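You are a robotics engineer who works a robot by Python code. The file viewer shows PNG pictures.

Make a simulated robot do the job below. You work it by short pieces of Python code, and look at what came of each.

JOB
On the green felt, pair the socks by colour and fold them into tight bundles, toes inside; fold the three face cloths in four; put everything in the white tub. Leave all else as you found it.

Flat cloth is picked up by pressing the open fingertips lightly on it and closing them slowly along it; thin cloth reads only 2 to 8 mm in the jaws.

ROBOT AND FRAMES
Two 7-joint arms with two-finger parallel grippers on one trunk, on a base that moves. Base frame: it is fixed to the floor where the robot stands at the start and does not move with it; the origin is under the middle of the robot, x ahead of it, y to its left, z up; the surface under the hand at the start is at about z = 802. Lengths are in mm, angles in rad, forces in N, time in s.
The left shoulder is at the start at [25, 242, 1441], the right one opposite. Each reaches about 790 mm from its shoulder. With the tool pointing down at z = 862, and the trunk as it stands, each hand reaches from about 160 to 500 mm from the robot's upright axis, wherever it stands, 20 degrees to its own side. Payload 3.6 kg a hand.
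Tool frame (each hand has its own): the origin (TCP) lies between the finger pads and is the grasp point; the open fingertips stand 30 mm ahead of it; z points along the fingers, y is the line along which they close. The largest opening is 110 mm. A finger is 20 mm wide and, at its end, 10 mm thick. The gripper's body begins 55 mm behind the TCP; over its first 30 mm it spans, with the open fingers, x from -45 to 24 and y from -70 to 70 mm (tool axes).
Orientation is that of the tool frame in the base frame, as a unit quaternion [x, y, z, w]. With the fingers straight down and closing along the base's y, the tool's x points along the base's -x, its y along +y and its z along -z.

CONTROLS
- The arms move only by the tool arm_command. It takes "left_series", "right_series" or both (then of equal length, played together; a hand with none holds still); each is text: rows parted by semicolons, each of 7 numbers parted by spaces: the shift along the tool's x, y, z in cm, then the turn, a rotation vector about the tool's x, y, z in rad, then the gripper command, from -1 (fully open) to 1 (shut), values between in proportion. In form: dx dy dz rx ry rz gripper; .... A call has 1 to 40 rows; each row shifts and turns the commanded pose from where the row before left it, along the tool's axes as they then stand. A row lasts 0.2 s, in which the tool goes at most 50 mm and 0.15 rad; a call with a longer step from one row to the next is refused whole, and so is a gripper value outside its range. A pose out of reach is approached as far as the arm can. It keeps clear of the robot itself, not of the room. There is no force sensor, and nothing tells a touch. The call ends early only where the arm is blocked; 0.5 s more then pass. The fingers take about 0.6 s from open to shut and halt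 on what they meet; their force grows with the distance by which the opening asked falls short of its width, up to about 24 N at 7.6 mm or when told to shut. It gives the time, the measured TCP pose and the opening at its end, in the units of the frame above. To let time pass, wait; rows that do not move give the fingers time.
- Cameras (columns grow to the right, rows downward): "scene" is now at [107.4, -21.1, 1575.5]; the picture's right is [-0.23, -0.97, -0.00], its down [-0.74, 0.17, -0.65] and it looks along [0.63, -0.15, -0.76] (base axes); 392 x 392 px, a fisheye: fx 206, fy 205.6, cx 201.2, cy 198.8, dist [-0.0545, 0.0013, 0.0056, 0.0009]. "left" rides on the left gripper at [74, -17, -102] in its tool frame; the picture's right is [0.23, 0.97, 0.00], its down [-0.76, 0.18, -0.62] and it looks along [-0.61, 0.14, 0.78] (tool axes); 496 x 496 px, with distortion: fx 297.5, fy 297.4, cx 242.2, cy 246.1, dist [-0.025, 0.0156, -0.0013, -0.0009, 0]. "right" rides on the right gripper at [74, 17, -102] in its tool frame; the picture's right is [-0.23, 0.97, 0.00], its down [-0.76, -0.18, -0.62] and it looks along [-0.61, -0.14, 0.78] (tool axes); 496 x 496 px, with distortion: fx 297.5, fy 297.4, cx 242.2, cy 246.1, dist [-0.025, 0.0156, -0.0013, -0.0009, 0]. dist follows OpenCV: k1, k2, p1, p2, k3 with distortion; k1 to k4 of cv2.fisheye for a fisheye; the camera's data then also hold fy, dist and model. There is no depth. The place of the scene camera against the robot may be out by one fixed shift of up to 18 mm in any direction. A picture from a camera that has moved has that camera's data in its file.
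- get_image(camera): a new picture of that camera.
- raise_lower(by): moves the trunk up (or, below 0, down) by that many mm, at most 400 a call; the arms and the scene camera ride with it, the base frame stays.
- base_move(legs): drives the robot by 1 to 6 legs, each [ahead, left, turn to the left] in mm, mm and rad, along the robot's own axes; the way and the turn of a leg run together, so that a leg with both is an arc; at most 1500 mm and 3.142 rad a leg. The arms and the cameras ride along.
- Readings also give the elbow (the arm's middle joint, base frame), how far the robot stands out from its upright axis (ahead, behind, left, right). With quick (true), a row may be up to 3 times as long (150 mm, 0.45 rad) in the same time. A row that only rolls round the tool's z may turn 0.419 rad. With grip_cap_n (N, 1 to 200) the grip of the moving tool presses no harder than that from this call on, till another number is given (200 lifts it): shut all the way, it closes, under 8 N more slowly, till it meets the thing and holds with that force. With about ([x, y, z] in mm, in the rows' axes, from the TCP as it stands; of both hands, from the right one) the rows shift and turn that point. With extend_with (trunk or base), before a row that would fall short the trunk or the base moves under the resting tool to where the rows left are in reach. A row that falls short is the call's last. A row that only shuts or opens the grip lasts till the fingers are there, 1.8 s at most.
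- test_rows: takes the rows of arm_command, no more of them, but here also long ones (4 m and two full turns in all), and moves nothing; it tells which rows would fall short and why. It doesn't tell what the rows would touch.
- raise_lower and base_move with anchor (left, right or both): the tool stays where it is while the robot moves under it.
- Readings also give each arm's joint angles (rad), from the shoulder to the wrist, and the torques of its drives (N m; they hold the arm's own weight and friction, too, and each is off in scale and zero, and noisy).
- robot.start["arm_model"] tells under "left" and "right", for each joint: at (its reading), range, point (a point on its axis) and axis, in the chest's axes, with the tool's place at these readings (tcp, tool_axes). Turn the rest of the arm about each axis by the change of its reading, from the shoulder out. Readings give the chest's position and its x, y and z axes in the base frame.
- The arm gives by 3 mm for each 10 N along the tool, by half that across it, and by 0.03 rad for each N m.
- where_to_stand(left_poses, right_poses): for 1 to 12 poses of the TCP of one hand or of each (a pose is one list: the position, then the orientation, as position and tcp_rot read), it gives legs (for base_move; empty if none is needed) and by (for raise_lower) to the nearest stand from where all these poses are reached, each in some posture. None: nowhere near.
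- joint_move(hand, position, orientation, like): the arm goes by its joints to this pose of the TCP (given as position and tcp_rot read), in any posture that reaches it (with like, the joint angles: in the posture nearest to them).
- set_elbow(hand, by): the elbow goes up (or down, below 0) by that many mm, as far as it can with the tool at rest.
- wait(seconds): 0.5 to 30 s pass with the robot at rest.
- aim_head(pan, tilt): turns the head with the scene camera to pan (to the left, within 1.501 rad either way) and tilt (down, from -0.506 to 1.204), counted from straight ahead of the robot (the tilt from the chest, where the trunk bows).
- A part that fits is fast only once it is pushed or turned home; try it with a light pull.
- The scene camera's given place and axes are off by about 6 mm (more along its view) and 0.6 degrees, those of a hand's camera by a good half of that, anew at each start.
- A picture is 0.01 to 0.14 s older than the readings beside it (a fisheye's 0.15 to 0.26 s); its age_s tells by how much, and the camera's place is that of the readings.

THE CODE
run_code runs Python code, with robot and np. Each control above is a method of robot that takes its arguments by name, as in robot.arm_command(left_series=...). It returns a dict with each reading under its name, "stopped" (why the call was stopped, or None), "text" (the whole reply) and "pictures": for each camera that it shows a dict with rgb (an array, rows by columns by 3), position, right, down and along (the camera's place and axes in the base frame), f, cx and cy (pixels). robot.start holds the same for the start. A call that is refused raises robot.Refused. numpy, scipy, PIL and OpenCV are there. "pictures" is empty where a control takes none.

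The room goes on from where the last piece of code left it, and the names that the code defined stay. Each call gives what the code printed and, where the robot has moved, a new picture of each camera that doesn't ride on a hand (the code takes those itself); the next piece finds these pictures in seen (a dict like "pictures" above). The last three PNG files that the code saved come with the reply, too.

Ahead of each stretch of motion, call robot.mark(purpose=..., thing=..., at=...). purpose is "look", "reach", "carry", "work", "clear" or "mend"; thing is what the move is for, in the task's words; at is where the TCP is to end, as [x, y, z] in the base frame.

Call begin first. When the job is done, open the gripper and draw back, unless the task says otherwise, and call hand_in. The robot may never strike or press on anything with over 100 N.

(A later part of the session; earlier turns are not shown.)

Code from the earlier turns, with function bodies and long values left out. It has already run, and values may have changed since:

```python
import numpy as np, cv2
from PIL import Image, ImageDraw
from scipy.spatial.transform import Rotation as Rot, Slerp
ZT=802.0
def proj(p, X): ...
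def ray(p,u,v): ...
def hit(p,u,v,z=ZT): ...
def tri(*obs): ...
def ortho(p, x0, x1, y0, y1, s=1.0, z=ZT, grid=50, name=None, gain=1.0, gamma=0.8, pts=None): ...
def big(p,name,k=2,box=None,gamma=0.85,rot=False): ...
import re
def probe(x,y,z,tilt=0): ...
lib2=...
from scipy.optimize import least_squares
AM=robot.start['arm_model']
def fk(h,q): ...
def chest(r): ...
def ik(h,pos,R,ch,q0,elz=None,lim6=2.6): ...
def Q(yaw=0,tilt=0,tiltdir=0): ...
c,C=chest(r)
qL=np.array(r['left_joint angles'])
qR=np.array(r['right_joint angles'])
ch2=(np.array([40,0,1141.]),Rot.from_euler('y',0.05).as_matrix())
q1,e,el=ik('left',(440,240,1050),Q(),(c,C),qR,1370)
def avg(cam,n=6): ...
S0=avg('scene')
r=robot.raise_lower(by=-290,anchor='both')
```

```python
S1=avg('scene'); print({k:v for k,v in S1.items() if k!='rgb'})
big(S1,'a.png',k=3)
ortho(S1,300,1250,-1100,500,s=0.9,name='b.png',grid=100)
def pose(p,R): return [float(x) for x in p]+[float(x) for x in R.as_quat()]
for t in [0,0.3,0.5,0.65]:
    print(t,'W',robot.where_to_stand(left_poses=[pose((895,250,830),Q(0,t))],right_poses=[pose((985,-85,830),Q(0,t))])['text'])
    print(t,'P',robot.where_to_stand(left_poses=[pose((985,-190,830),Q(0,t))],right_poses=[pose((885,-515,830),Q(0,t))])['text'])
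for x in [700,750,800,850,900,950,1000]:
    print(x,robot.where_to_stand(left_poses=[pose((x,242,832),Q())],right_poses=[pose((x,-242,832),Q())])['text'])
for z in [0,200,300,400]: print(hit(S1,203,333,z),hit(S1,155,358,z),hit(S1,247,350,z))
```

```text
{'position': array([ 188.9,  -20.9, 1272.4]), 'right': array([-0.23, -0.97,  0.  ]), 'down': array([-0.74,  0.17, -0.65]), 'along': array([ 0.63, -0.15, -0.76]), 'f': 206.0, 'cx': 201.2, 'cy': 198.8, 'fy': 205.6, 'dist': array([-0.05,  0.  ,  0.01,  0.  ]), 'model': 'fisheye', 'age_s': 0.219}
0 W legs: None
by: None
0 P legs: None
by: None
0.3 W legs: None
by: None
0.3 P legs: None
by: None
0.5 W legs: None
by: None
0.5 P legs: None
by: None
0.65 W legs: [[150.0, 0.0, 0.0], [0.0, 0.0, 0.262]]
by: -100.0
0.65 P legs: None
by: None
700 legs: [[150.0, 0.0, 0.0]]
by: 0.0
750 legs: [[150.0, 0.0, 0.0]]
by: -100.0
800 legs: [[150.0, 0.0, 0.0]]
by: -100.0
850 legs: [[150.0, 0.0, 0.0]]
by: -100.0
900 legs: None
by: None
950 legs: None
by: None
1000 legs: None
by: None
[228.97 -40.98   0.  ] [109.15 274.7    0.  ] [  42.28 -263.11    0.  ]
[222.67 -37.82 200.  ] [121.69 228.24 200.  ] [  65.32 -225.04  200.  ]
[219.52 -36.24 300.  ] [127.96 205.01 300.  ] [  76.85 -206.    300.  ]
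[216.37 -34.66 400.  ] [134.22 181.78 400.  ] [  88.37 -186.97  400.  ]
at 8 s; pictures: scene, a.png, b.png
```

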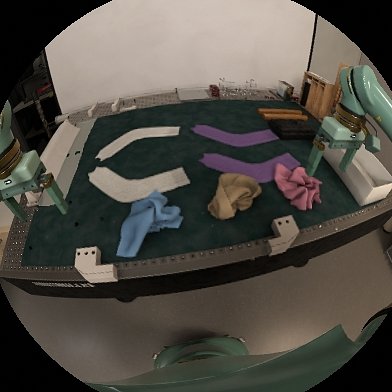

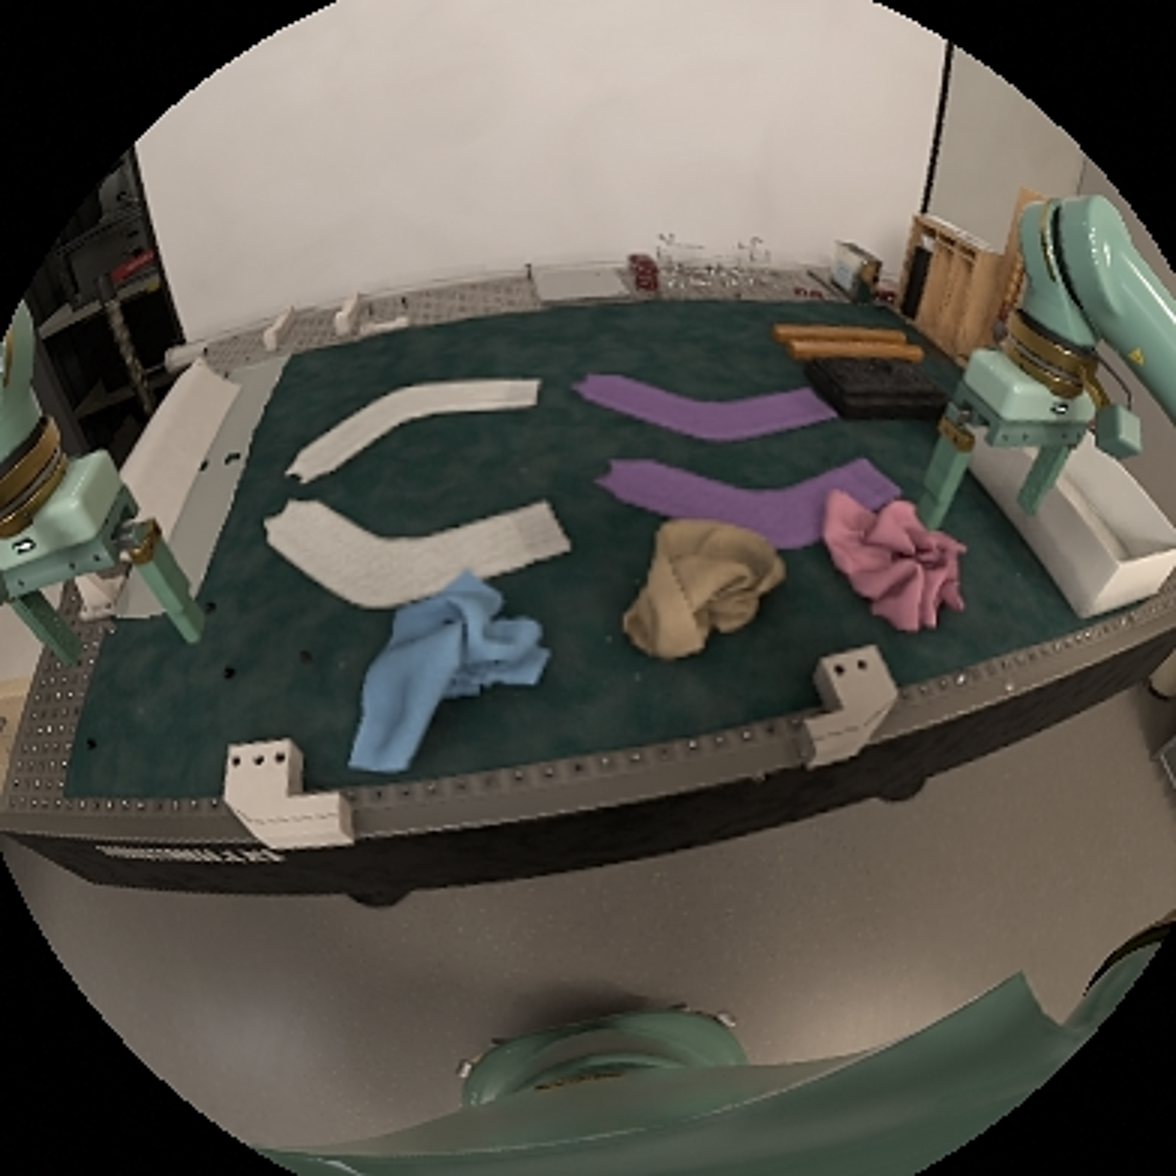

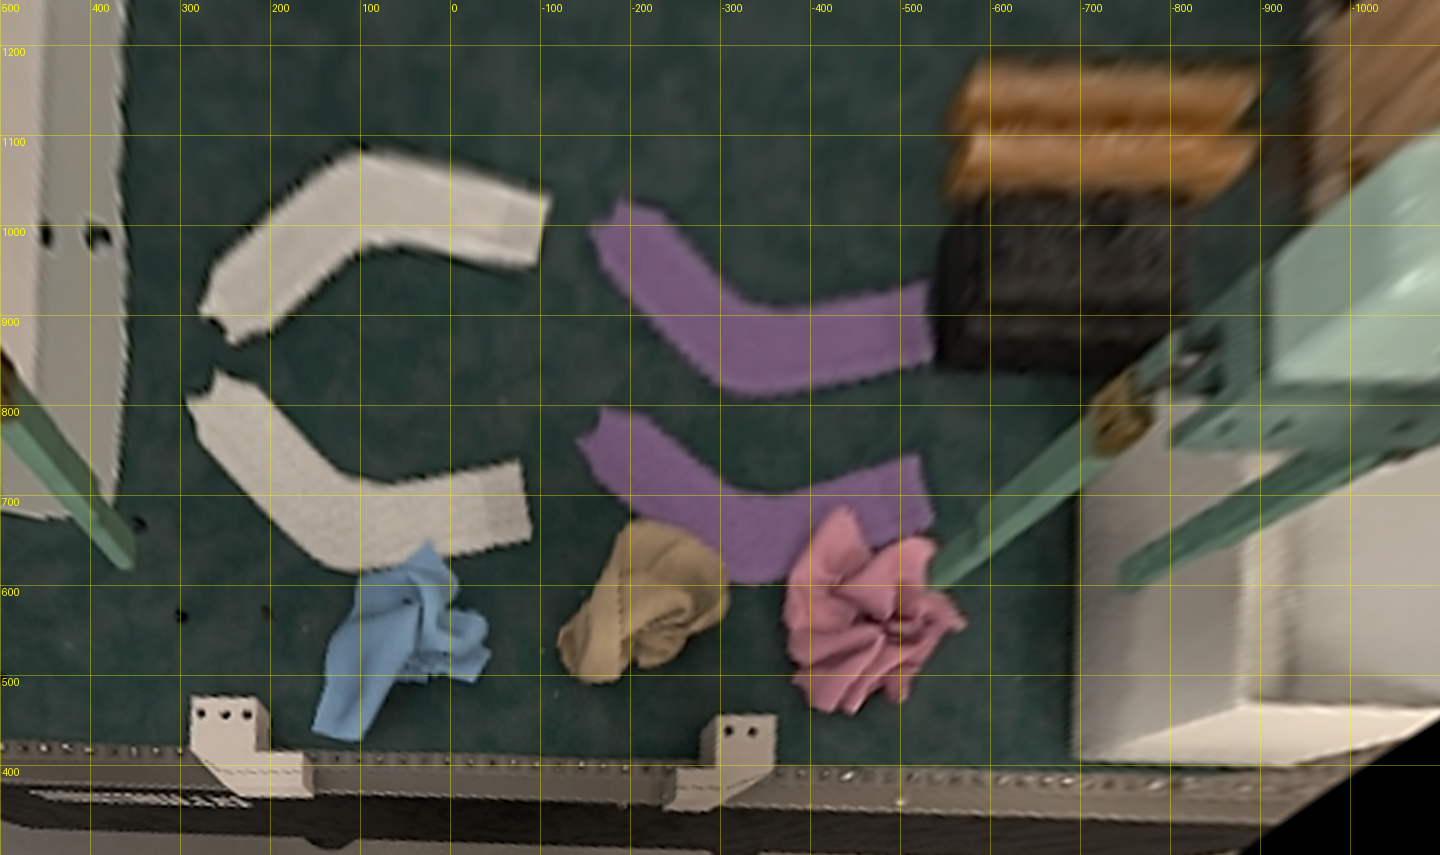

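```python
robot.mark(purpose="reach",thing="far white sock",at=[629,179,1051])
r=robot.base_move(legs=[[147,45,-0.2]])
print(r['text'])
PL=robot.get_image(camera='left')['pictures']['left']; PR=robot.get_image(camera='right')['pictures']['right']
ortho(PL,450,1050,-200,450,s=1.6,name='a.png')
ortho(PR,400,950,-850,-100,s=1.5,name='b.png')
big(robot.get_image(camera='scene')['pictures']['scene'],'c.png',k=2.5)
```

```text
clock: 11.0
left_position: [627.5, 177.2, 1049.7]
left_tcp_rot: [0.1, 0.995, 0.0, 0.001]
left_opening: 109.9
left_joint angles: [2.201, 0.946, -1.763, 2.032, 2.517, -1.969, 1.712]
left_joint torques: [10.33, -2.93, 7.32, -1.37, -0.08, 0.15, 0.07]
left_elbow: [515.9, 443.4, 1222.7]
right_position: [495.9, -421.2, 1044.3]
right_tcp_rot: [0.101, 0.995, 0.0, 0.0]
right_opening: 110.0
right_joint angles: [1.599, 1.253, -1.051, 1.977, 2.649, -2.492, 1.707]
right_joint torques: [8.52, 1.77, 7.95, 1.07, -0.09, -0.06, -0.03]
right_elbow: [247.5, -533.8, 1132.4]
trunk travel left (down, up): [-255.0, 508.0]
robot x, y, heading: [149.3, 32.7, -0.197]
stands out: [495.0, 312.0, 546.0, 602.0]
chest position: [214.7, 16.9, 1141.5]
chest axes: [[0.9619, -0.1959, -0.1908], [0.1995, 0.9799, -0.0002], [0.187, -0.0379, 0.9816]]
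head pan, tilt: [-0.227, 0.867]
at 11 s; pictures: scene, a.png, b.png, c.png
```

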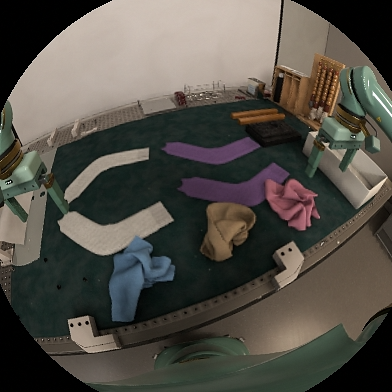

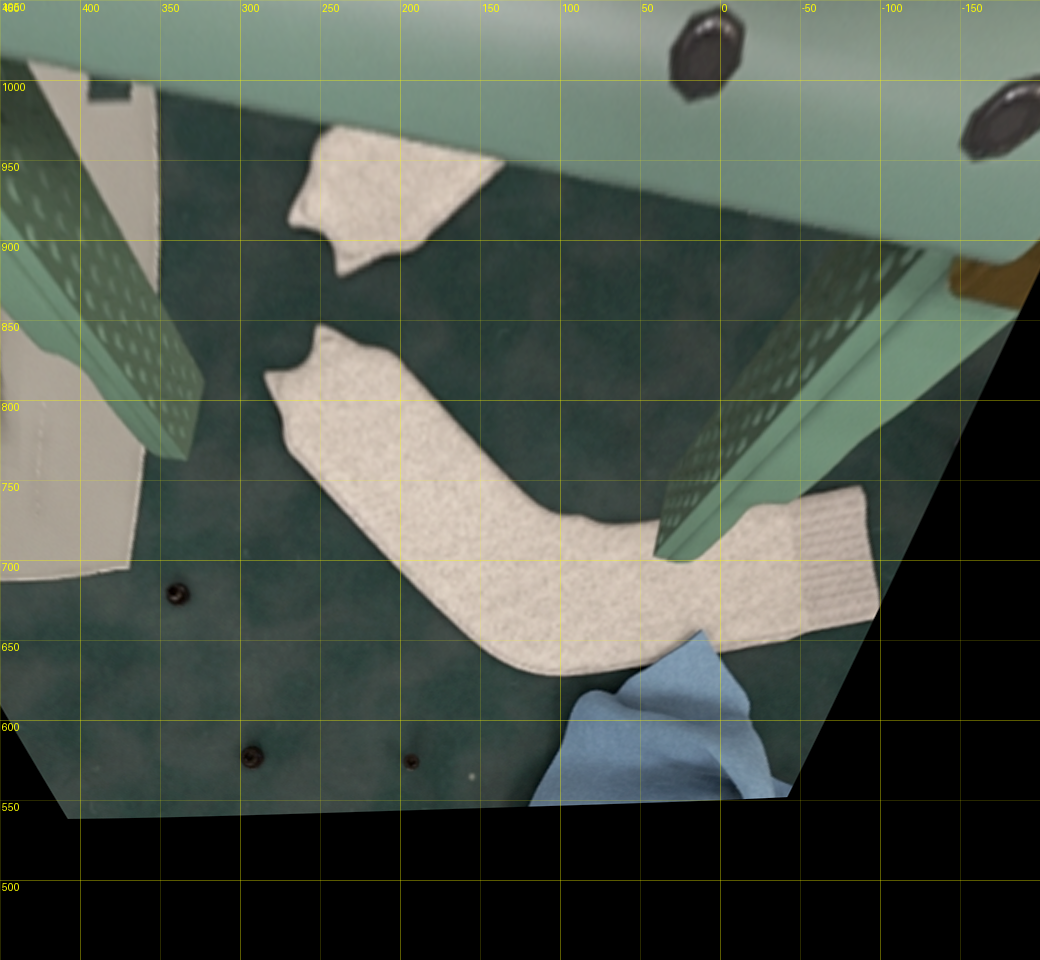

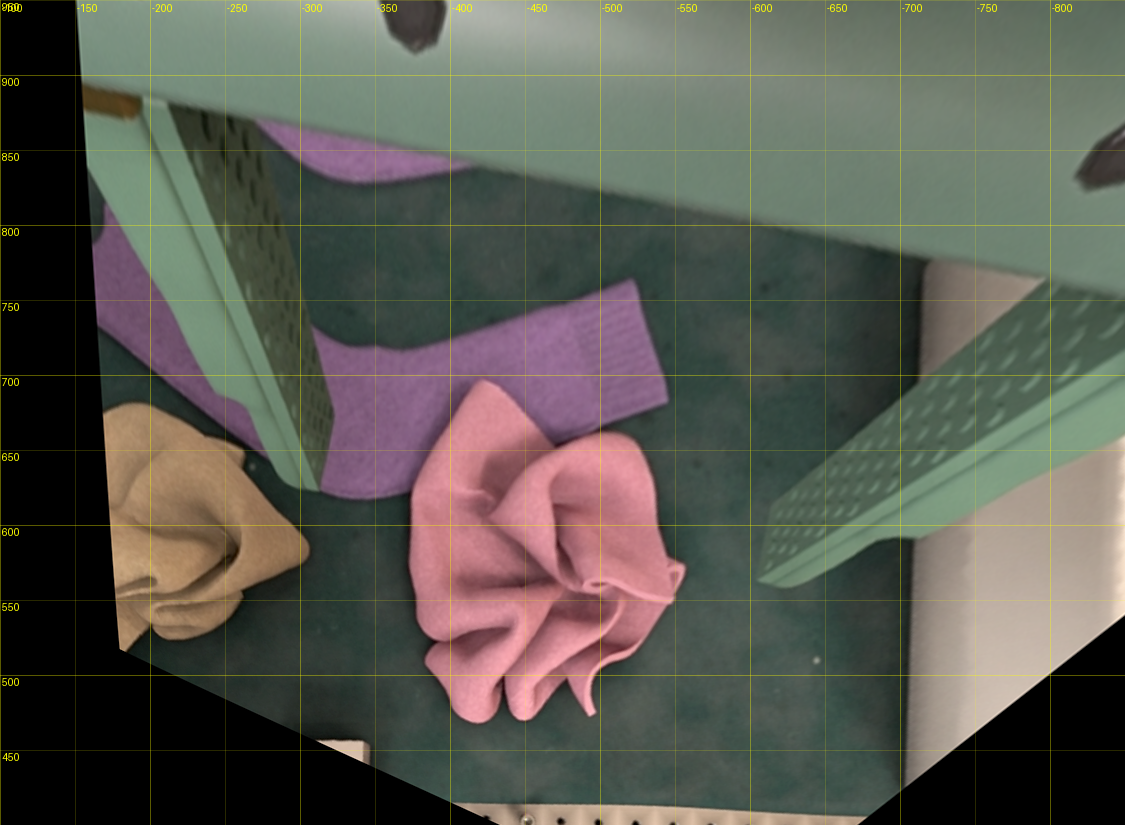

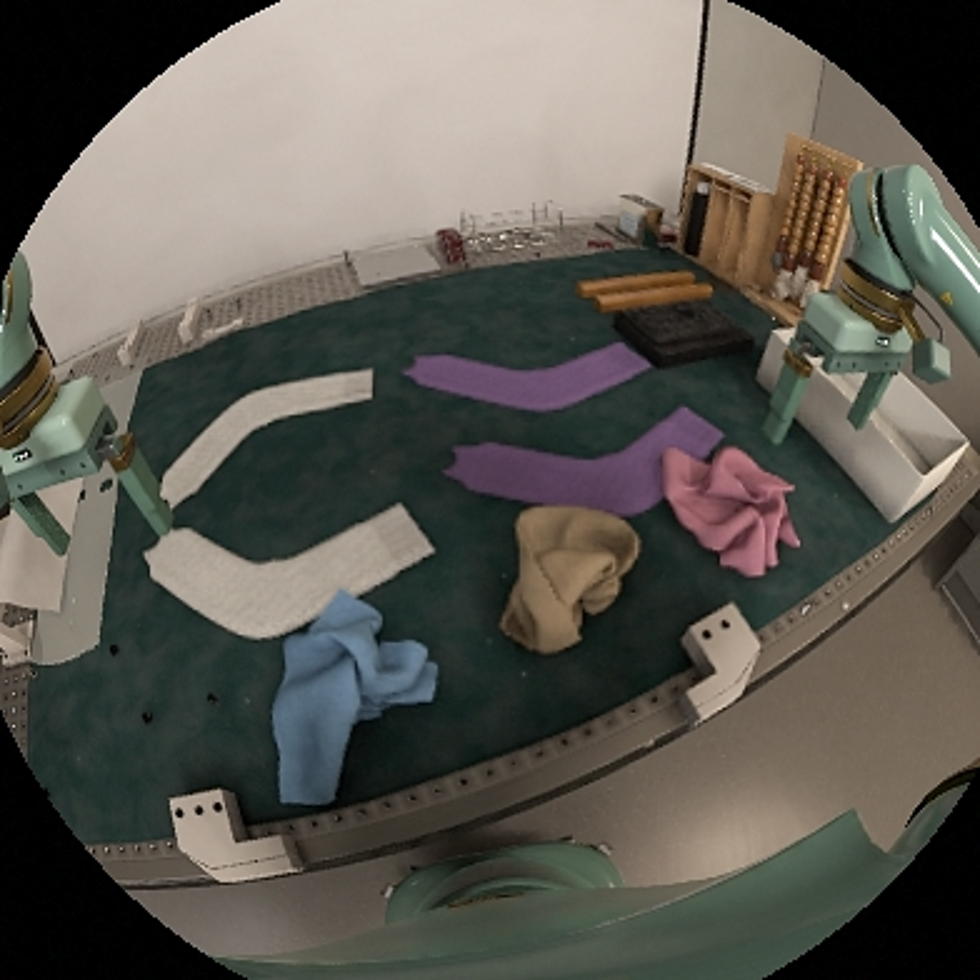

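```python
lib3=r'''
from scipy.interpolate import PchipInterpolator
R0=Rot.from_quat([0,1,0,0])
def RR(v):  # v=(x,y,z,yaw,lx,ly,open)
    return Rot.from_rotvec([v[5],-v[4],0])*Rot.from_euler('z',v[3])*R0
def par(pos,quat,op,yaw_hint=0):
    R=Rot.from_quat(quat); z=R.apply([0,0,1]); t=np.arccos(np.clip(-z[2],-1,1)); n=np.hypot(z[0],z[1])+1e-9
    lx,ly=t*z[0]/n,t*z[1]/n
    yaw=(Rot.from_rotvec([ly,-lx,0]).inv()*R*R0.inv()).as_rotvec()[2]
    yaw+=2*np.pi*np.round((yaw_hint-yaw)/(2*np.pi))
    return np.array([*pos,yaw,lx,ly,op],float)
def W(x,y,z,yaw=0,tilt=0,op=0,tdir=None):
    d=yaw if tdir is None else tdir
    return np.array([x,y,z,yaw,tilt*np.cos(d),tilt*np.sin(d),op],float)
def tipW(x,y,h,yaw=0,tilt=0,op=0,tdir=None):
    # pose whose fingertip centre is at (x,y), lowest tip edge h above the felt
    v=W(x,y,0,yaw,tilt,op,tdir); R=RR(v); z=R.apply([0,0,1]); xx=R.apply([1,0,0])
    v[:3]=np.array([x,y,ZT+h+TIPW*abs(xx[2])])-30*z
    return v
TIPW=8
def tip(v): return v[:3]+30*RR(v).apply([0,0,1])
CMD={}; LAST={}
def sync(r,hints=None):
    for h in ['left','right']:
        hint=CMD[h][3] if h in CMD else 0
        op=CMD[h][6] if h in CMD else 110
        CMD[h]=par(r[h+'_position'],r[h+'_tcp_rot'],op,hint)
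    LAST.update(r)
def meas(h): return par(LAST[h+'_position'],LAST[h+'_tcp_rot'],LAST[h+'_opening'],CMD[h][3])
def need(a,b,v,w):
    rv=(RR(a).inv()*RR(b)).as_rotvec()
    dy=abs(b[3]-a[3]); dl=np.linalg.norm(b[4:6]-a[4:6])
    return max(np.linalg.norm(b[:3]-a[:3])/v,np.hypot(dy,dl)/w,abs(b[6]-a[6])/30,1)
def plan(L=None,R=None,n=None,v=35,w=0.115):
    hs={h:[CMD[h].copy()]+[np.array(x,float) for x in s] for h,s in (('left',L),('right',R)) if s is not None}
    m=len(next(iter(hs.values())))-1
    vs=v if hasattr(v,'__len__') else [v]*m
    ns=[int(np.ceil(max(need(s[i],s[i+1],vs[i],w) for s in hs.values())-1e-6)) for i in range(m)]
    if n is not None: ns=[max(a,b or 0) for a,b in zip(ns,n)]
    for it in range(60):
        T=np.r_[0,np.cumsum(ns)]; out={}; bad=None
        for h,s in hs.items():
            s=np.array(s)
            f=PchipInterpolator(T,s) if m>1 else (lambda t,s=s,T=T: s[0]+np.outer(t/T[-1],s[1]-s[0]))
            tr=f(np.arange(T[-1]+1.)); out[h]=tr
            for k in range(T[-1]):
                if np.linalg.norm(tr[k+1,:3]-tr[k,:3])>49 or (RR(tr[k]).inv()*RR(tr[k+1])).magnitude()>0.147: bad=k
        if bad is None: return out
        ns[int(np.searchsorted(T,bad,side='right')-1)]+=1
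    raise Exception('plan failed')
def series(tr):
    rows=[]
    for a,b in zip(tr[:-1],tr[1:]):
        Ra=RR(a); d=Ra.inv().apply(b[:3]-a[:3])/10; rv=(Ra.inv()*RR(b)).as_rotvec()
        rows.append(' '.join(f'{x:.5f}' for x in [*d,*rv,np.clip(1-b[6]/55,-1,1)]))
    return '; '.join(rows)
def test(pl):
    N=len(next(iter(pl.values())))-1
    idx=np.unique(np.round(np.linspace(0,N,min(N,40)+1)).astype(int))
    t=robot.test_rows(**{h+'_series':series(tr[idx]) for h,tr in pl.items()})['text']
    print(N,'rows:',t); return t
def show(r):
    for h in ['left','right']:
        m=meas(h); print(h,'meas',m,'err',(m-CMD[h])[:6],'q',r[h+'_joint angles'],'el',r[h+'_elbow'])
    ex=[l for l in r['text'].split('\n') if not re.match(r'(left_|right_|trunk travel|robot x|stands out|chest |head pan)',l)]
    print(ex,'stopped',r['stopped'])
def run(pl,quiet=False,**kw):
    N=len(next(iter(pl.values())))-1
    nch=int(np.ceil(N/40)); cuts=np.round(np.linspace(0,N,nch+1)).astype(int)
    for a,b in zip(cuts[:-1],cuts[1:]):
        r=robot.arm_command(**{h+'_series':series(tr[a:b+1]) for h,tr in pl.items()},**kw)
        for h,tr in pl.items(): CMD[h]=tr[b].copy()
        LAST.update(r)
        if r['stopped'] or 'out of reach' in r['text'] or 'short' in r['text']:
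            print('!!! SHORT/STOP'); show(r); sync(r); raise Exception('stopped: '+r['text'][-400:])
    if not quiet: show(r)
    return r
def go(L=None,R=None,n=None,v=35,w=0.115,quiet=False,**kw): return run(plan(L,R,n,v,w),quiet=quiet,**kw)
def cam(c): return robot.get_image(camera=c)['pictures'][c]
def iktrace(h,tr,step=3):
    q=np.array(LAST[h+'_joint angles']); ch=chest(LAST)
    for k in list(range(0,len(tr),1)):
        q,e,el=ik(h,tr[k,:3],RR(tr[k]),ch,q)
        if k%step==0 or k==len(tr)-1: print(k,tr[k,:4],q,'err %.1f'%e,'el',el.round())
'''
open('lib3.py','w').write(lib3); exec(lib3)
sync(r); print(CMD)
# finger shape in tool frame
def toolcam(h):
    p=dict(PL if h=='left' else PR); R=Rot.from_quat(r[h+'_tcp_rot']); o=np.array(r[h+'_position'])
    p['position']=R.inv().apply(p['position']-o)
    for k in ['right','down','along']: p[k]=R.inv().apply(p[k])
    return p
tc=toolcam('left'); TCAM={h:{k:v for k,v in toolcam(h).items() if k!='rgb'} for h in ['left','right']}
s=10; xs=np.arange(-25,25,1/s); zs=np.arange(-30,45,1/s); XX,ZZ=np.meshgrid(xs,zs)
ims=[]
for y in [55,-55]:
    uv=proj(tc,np.stack([XX.ravel(),np.full(XX.size,y),ZZ.ravel()],1)).astype(np.float32)
    im=cv2.remap(tc['rgb'],uv[:,0].reshape(XX.shape),uv[:,1].reshape(XX.shape),cv2.INTER_CUBIC)
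    im=((im/255.)**0.6*255).astype(np.uint8)
    for x in [-10,0,10]: im[:,int((x+25)*s)]=[255,255,0]
    for z in [0,30]: im[int((z+30)*s)]=[255,255,0]
    ims.append(im)
Image.fromarray(np.hstack(ims)).save('a.png')
big(PL,'b.png',k=2,rot=True)
```

```text
{'left': array([ 627.5,  177.2, 1049.7,   -0.2,    0. ,   -0. ,  110. ]), 'right': array([ 495.9, -421.2, 1044.3,   -0.2,    0. ,    0. ,  110. ])}
at 11 s; pictures: a.png, b.png
```

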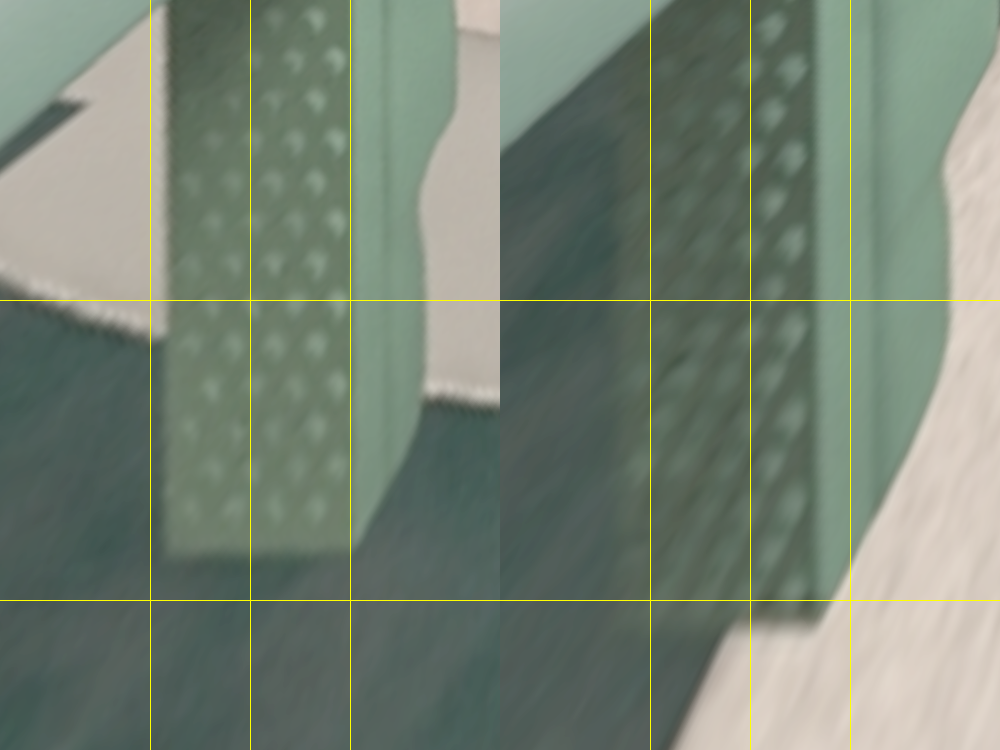

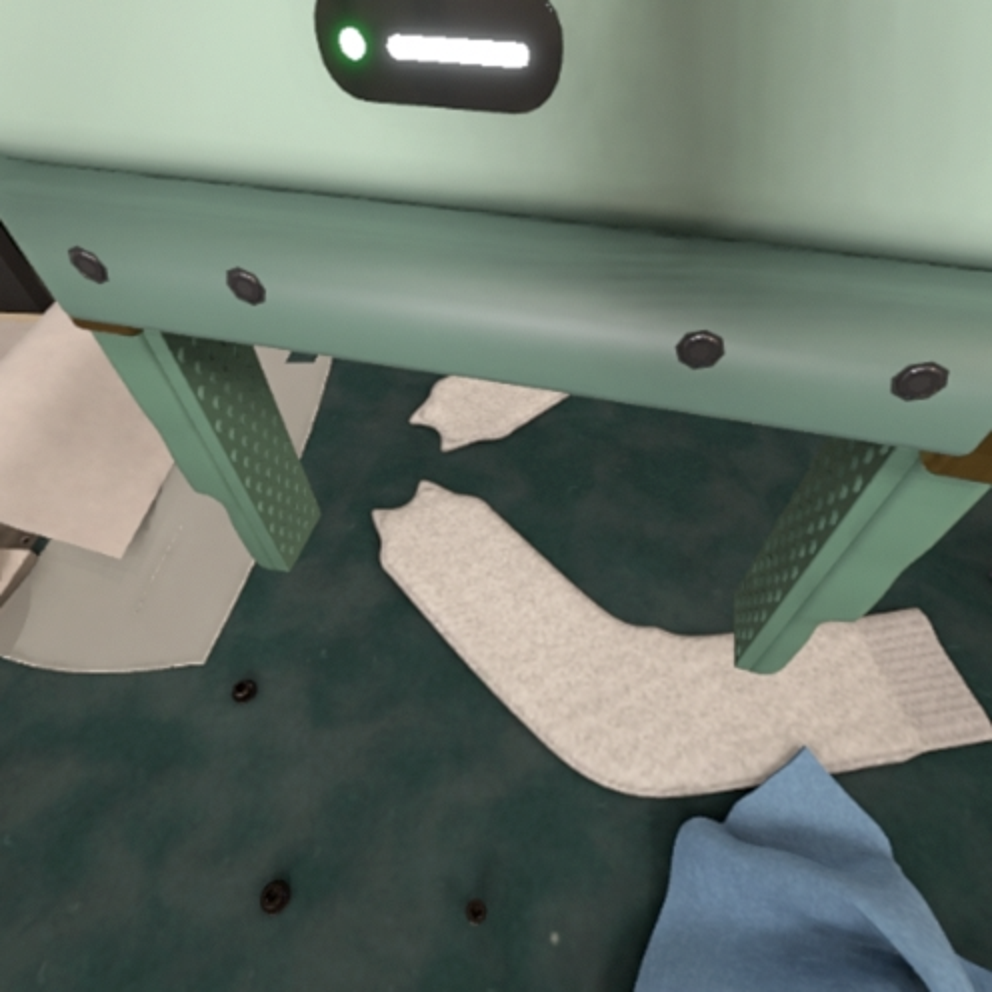

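```python
TIPW=10
yw=-2.40; tl=-0.38
g=(917,232)
pl=plan(L=[tipW(860,215,110,yw+0.35,-0.25,60,tdir=yw),tipW(*g,25,yw,tl,44)])
test(pl); iktrace('left',pl['left'],4)
pl2=plan(L=[tipW(860,215,110,yw+0.35,-0.25,60,tdir=yw),tipW(*g,0,yw,tl,44),tipW(880,180,200,-2.0,0.4,0,tdir=0.3),tipW(760,0,410,-0.5,0.3,0,tdir=-0.3),tipW(690,-90,410,0,0.3,0,tdir=-0.6),tipW(690,90,210,-0.3,0.1,0,tdir=-0.3),tipW(810,245,10,-0.75,0,0)])
test(pl2); iktrace('left',pl2['left'],5)
```

```text
21 rows: every row is in reach
0 [ 627.5  177.2 1049.7   -0.2] [ 2.2   0.94 -1.76  2.03  2.51 -1.97  1.71] err 0.0 el [ 515.  443. 1220.]
4 [ 680.42  181.16 1042.64   -0.69] [ 2.05  0.89 -1.65  1.83  2.46 -2.06  1.15] err 0.0 el [ 533.  427. 1198.]
8 [ 733.7   188.04 1022.92   -1.14] [ 1.9   0.82 -1.53  1.63  2.34 -2.13  0.61] err 0.0 el [ 551.  407. 1171.]
12 [787.26 197.03 992.68  -1.56] [ 1.75  0.73 -1.41  1.42  2.14 -2.14  0.05] err 0.0 el [ 566.  383. 1140.]
16 [841.05 207.31 954.09  -1.95] [ 1.64  0.61 -1.33  1.17  1.87 -2.04 -0.56] err 0.0 el [ 578.  350. 1111.]
20 [895.19 220.5  883.31  -2.32] [ 1.55  0.45 -1.36  0.79  1.54 -1.72 -1.23] err 0.0 el [ 586.  299. 1082.]
21 [908.79 224.48 858.57  -2.4 ] [ 1.53  0.37 -1.38  0.63  1.47 -1.58 -1.42] err 0.0 el [ 588.  275. 1074.]
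63 rows: every row is in reach
0 [ 627.5  177.2 1049.7   -0.2] [ 2.2   0.94 -1.76  2.03  2.51 -1.97  1.71] err 0.0 el [ 515.  443. 1220.]
5 [ 693.71  182.64 1039.67   -0.8 ] [ 2.02  0.87 -1.62  1.78  2.44 -2.08  1.02] err 0.0 el [ 538.  423. 1192.]
10 [ 760.45  192.32 1010.98   -1.35] [ 1.83  0.78 -1.47  1.53  2.25 -2.15  0.34] err 0.0 el [ 559.  396. 1156.]
15 [827.58 204.66 965.69  -1.86] [ 1.66  0.65 -1.34  1.24  1.94 -2.08 -0.4 ] err 0.0 el [ 575.  359. 1118.]
20 [902.84 222.72 848.53  -2.36] [ 1.52  0.37 -1.38  0.63  1.48 -1.58 -1.38] err 0.0 el [ 587.  276. 1070.]
25 [885.7  197.38 961.32  -2.17] [ 1.66  0.56 -1.36  1.09  1.62 -1.81 -0.89] err 0.0 el [ 583.  333. 1114.]
30 [ 846.92  146.05 1097.6    -1.73] [ 1.92  0.54 -1.38  1.21  1.97 -2.06 -0.21] err 0.0 el [ 581.  328. 1188.]
35 [ 808.19   86.46 1192.45   -1.17] [ 2.17  0.39 -1.49  1.09  2.29 -2.16  0.46] err 0.0 el [ 568.  287. 1259.]
40 [ 762.1    17.41 1241.92   -0.61] [ 2.34  0.23 -1.63  0.98  2.54 -2.13  1.09] err 0.0 el [ 546.  241. 1307.]
45 [ 688.11  -78.27 1243.26   -0.04] [ 2.46  0.09 -1.74  1.06  2.67 -1.92  1.76] err 0.0 el [ 520.  200. 1335.]
50 [ 683.86  -16.35 1166.43   -0.11] [ 2.37  0.32 -1.77  1.42  2.58 -1.84  1.74] err 0.0 el [ 544.  269. 1308.]
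55 [ 690.15  109.98 1019.36   -0.34] [ 2.12  0.7  -1.81  1.79  2.3  -1.75  1.45] err 0.0 el [ 556.  378. 1220.]
60 [751.4  198.51 906.16  -0.59] [ 1.82  0.82 -1.78  1.55  2.09 -1.65  0.84] err 0.0 el [ 552.  408. 1144.]
63 [810.   245.   842.    -0.75] [ 1.64  0.72 -1.72  1.13  2.05 -1.58  0.33] err 0.0 el [ 564.  381. 1102.]
at 11 s; pictures: scene
```

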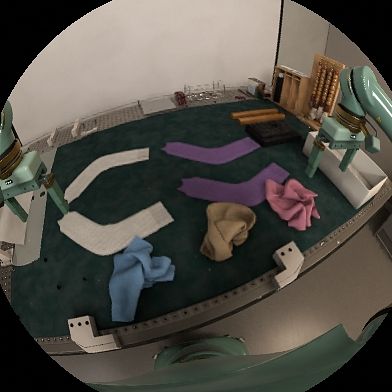

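```python
robot.mark(purpose="reach",thing="far white sock",at=list(tipW(*g,0,yw,tl,44)[:3]))
r=go(L=[tipW(870,218,100,yw+0.3,-0.28,55,tdir=yw),tipW(*g,10,yw,tl,44)])
print(r['left_joint torques'])
p=cam('left'); big(p,'a.png',k=2)
ortho(p,820,1020,130,330,s=4,name='b.png',pts=[g])
```

```text
left meas [908.2  227.5  844.9   -2.4    0.27   0.26  44.1 ] err [-0.59  3.02  1.33 -0.   -0.01  0.01] q [1.492, 0.354, -1.318, 0.599, 1.403, -1.576, -1.442] el [585.1, 272.2, 1064.9]
right meas [ 496.2 -421.6 1043.9   -0.2   -0.    -0.   110. ] err [ 0.3 -0.4 -0.4  0.  -0.  -0. ] q [1.599, 1.253, -1.051, 1.977, 2.649, -2.492, 1.707] el [247.5, -533.8, 1132.4]
['clock: 15.4', "left joints allow a turn about the tool's z of: [1.571, -4.363]"] stopped None
[17.28, 1.36, 3.73, 1.89, -0.44, -0.01, 0.05]
at 15 s; pictures: scene, a.png, b.png
```

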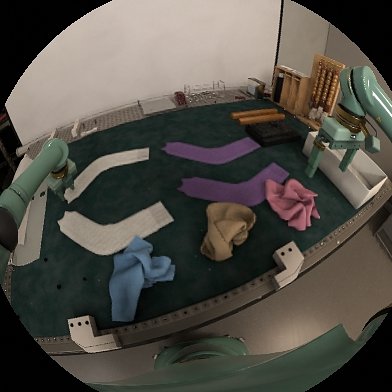

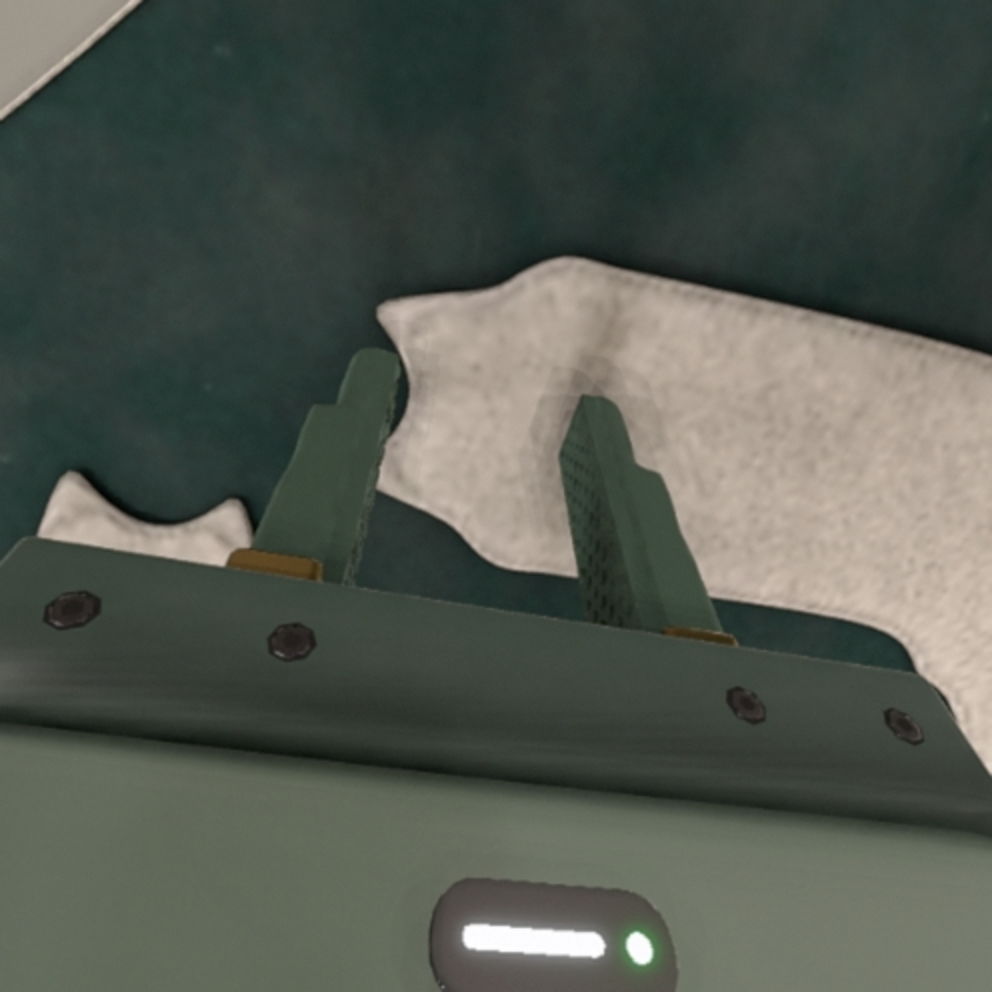

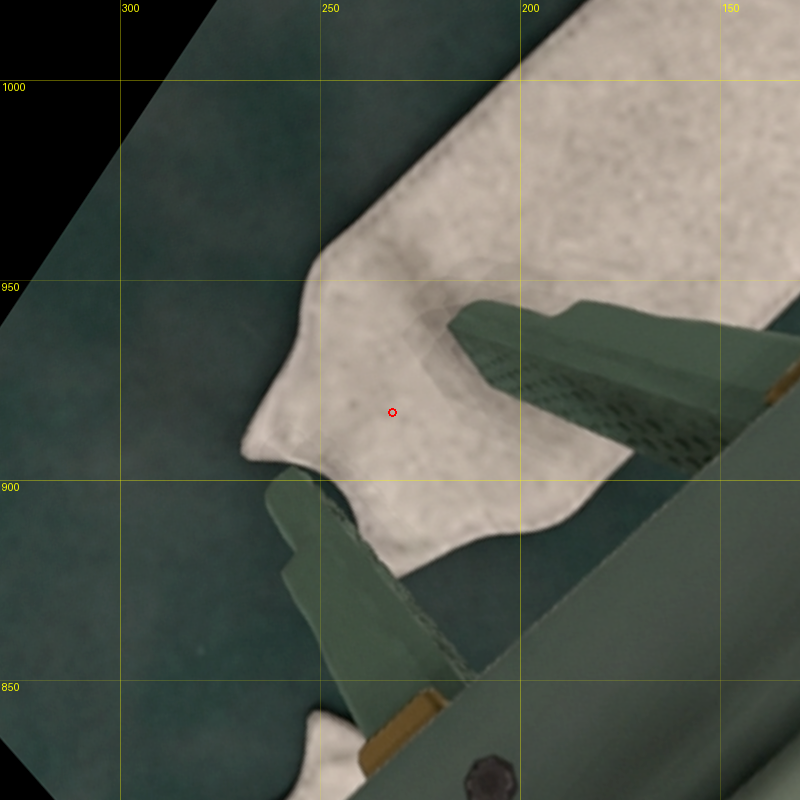

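```python
g=(923,224)
r=go(L=[tipW(*g,0,yw,tl,44)],n=[3])
print(r['left_joint torques'])
p=cam('left'); big(p,'a.png',k=2)
```

```text
left meas [913.1  218.8  835.3   -2.4    0.28   0.26  43.8 ] err [-1.69  2.32  1.73 -0.   -0.   -0.  ] q [1.496, 0.271, -1.319, 0.445, 1.377, -1.494, -1.52] el [584.4, 247.3, 1062.5]
right meas [ 495.7 -421.2 1044.    -0.2    0.     0.   110. ] err [-0.2  0.  -0.3  0.   0.   0. ] q [1.597, 1.253, -1.051, 1.977, 2.648, -2.492, 1.707] el [247.5, -533.8, 1132.4]
['clock: 16.4', "left joints allow a turn about the tool's z of: [1.396, -4.538]"] stopped None
[16.27, -0.86, 3.37, 1.81, -0.07, 0.38, -0.09]
at 16 s; pictures: scene, a.png
```

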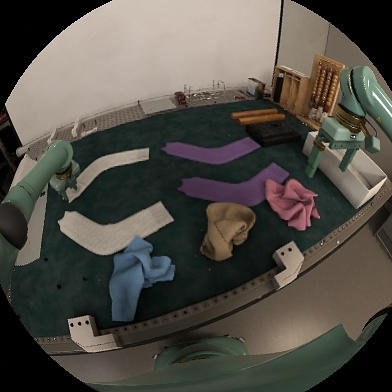

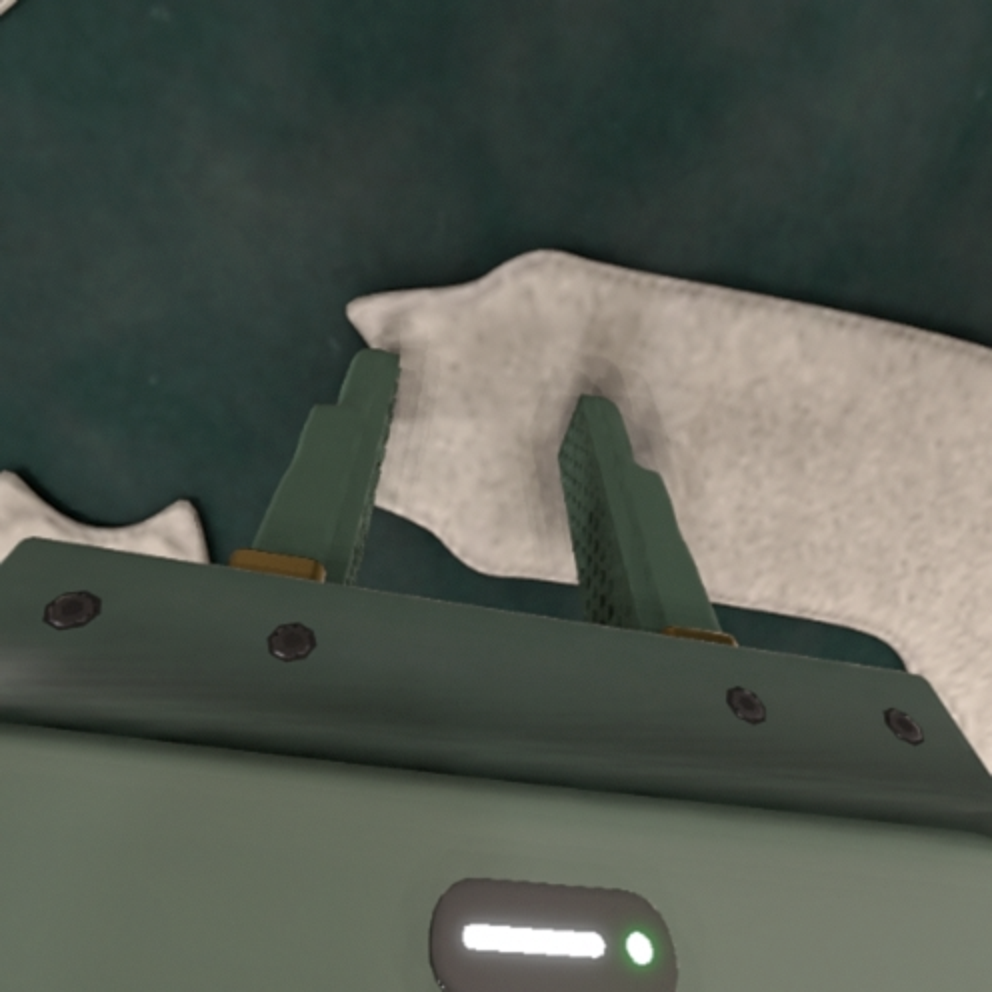

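```python
r=go(L=[tipW(*g,-2.5,yw,tl,44)],n=[1])
print(r['left_joint torques'])
```

```text
left meas [913.2  218.7  835.1   -2.4    0.28   0.26  43.6 ] err [-1.59  2.22  4.03 -0.   -0.    0.  ] q [1.497, 0.26, -1.319, 0.421, 1.374, -1.482, -1.536] el [590.1, 241.2, 1067.4]
right meas [ 495.1 -420.6 1045.1   -0.2    0.     0.   110. ] err [-0.8  0.6  0.8  0.   0.   0. ] q [1.597, 1.253, -1.051, 1.977, 2.648, -2.492, 1.705] el [247.5, -533.8, 1132.4]
['clock: 16.8', "left joints allow a turn about the tool's z of: [1.396, -4.712]"] stopped None
[13.26, -1.72, 2.89, 0.98, 0.24, 0.54, 0.0]
at 17 s; pictures: scene
```

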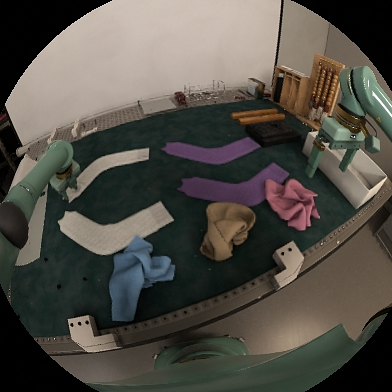

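```python
r=go(L=[tipW(*g,-2.0,yw,tl,0),tipW(*g,-1.5,yw,tl,0)],n=[7,1])
p=cam('left'); big(p,'a.png',k=2)
robot.mark(purpose="carry",thing="far white sock",at=[810,245,842])
r=go(L=[tipW(912,210,70,yw+0.05,tl,0,tdir=yw)],v=25)
p=cam('left'); big(p,'b.png',k=2)
```

```text
left meas [914.3  216.3  834.8   -2.4    0.28   0.25   3.2 ] err [-0.49 -0.18  2.73 -0.    0.   -0.  ] q [1.501, 0.251, -1.314, 0.407, 1.374, -1.475, -1.545] el [588.0, 237.5, 1066.7]
right meas [ 496.5 -421.7 1045.1   -0.2    0.     0.   110. ] err [ 0.6 -0.5  0.8  0.   0.   0. ] q [1.597, 1.253, -1.051, 1.977, 2.649, -2.492, 1.707] el [247.5, -533.8, 1132.4]
['clock: 20.0', "left joints allow a turn about the tool's z of: [1.396, -4.712]"] stopped None
left meas [902.7  205.   903.2   -2.35   0.28   0.26   3.  ] err [-1.09  2.52 -0.36 -0.   -0.    0.  ] q [1.555, 0.382, -1.262, 0.749, 1.461, -1.784, -1.246] el [589.9, 284.2, 1085.3]
right meas [ 497.9 -420.  1044.1   -0.2    0.     0.   110. ] err [ 2.   1.2 -0.2  0.   0.   0. ] q [1.599, 1.253, -1.051, 1.977, 2.649, -2.492, 1.707] el [247.5, -533.8, 1132.4]
['clock: 21.1', "left joints allow a turn about the tool's z of: [1.745, -4.189]"] stopped None
at 21 s; pictures: scene, a.png, b.png
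```

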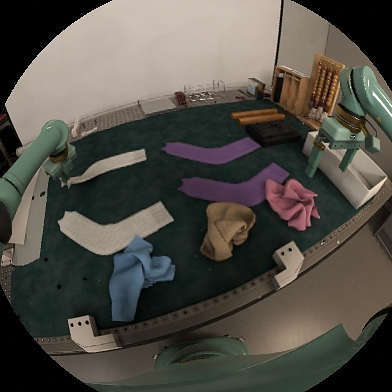

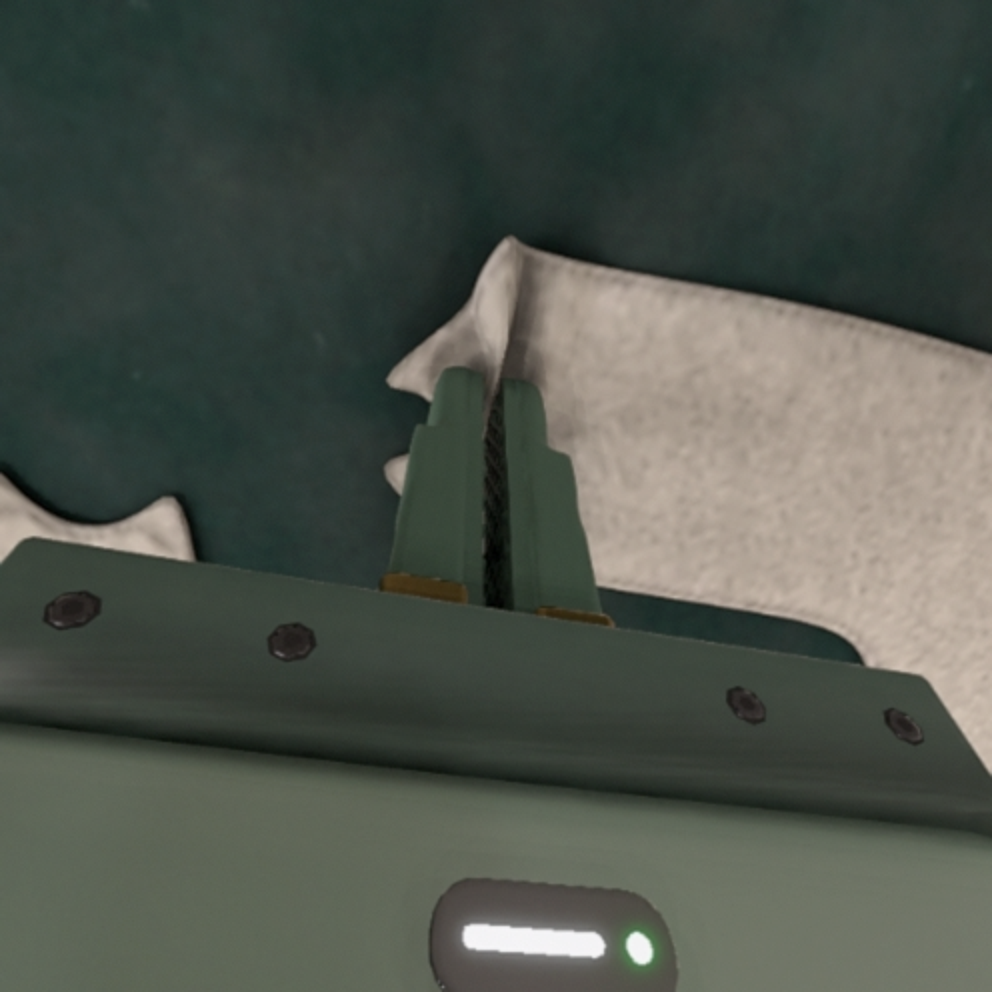

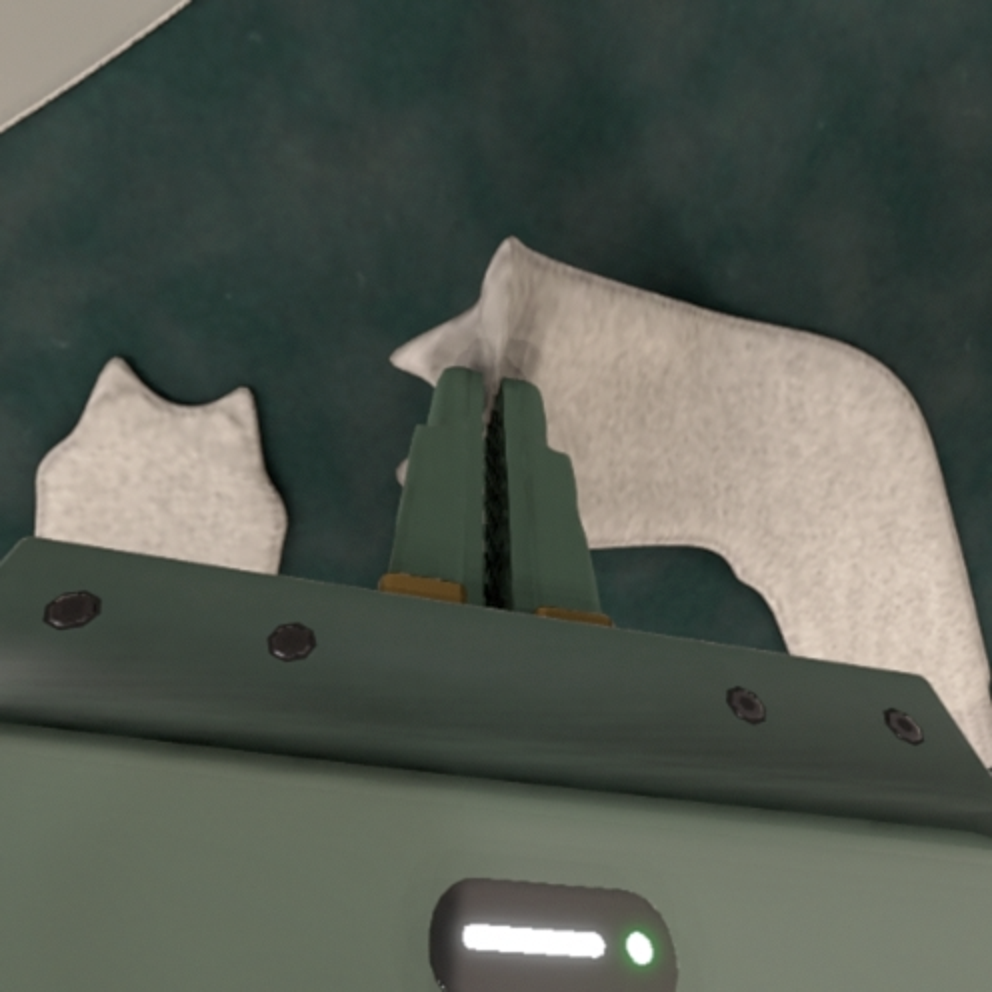

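```python
pl=plan(L=[tipW(890,150,240,-2.0,0.42,0,tdir=0.3),tipW(830,60,385,-1.2,0.42,0,tdir=-0.15),tipW(745,-10,410,-0.45,0.28,0,tdir=-0.4),tipW(728,-25,410,-0.25,0.25,0,tdir=-0.4)],n=[None,None,None,4])
test(pl); r=run(pl)
big(cam('left'),'a.png',k=2,rot=True); big(cam('scene'),'b.png',k=3)
```

```text
25 rows: every row is in reach
left meas [ 721.8   -22.1  1243.7    -0.25    0.23   -0.09    3.  ] err [ 0.64  0.01  0.19 -0.   -0.    0.  ] q [2.347, 0.176, -1.573, 1.018, 2.637, -2.196, 1.606] el [544.9, 222.7, 1311.7]
right meas [ 497.8 -420.  1044.    -0.2    0.     0.   110. ] err [ 1.9  1.2 -0.3  0.   0.   0. ] q [1.597, 1.253, -1.051, 1.977, 2.649, -2.492, 1.707] el [247.5, -533.8, 1132.4]
['clock: 26.6', "left joints allow a turn about the tool's z of: [5.061, -1.571]"] stopped None
at 27 s; pictures: scene, a.png, b.png
```

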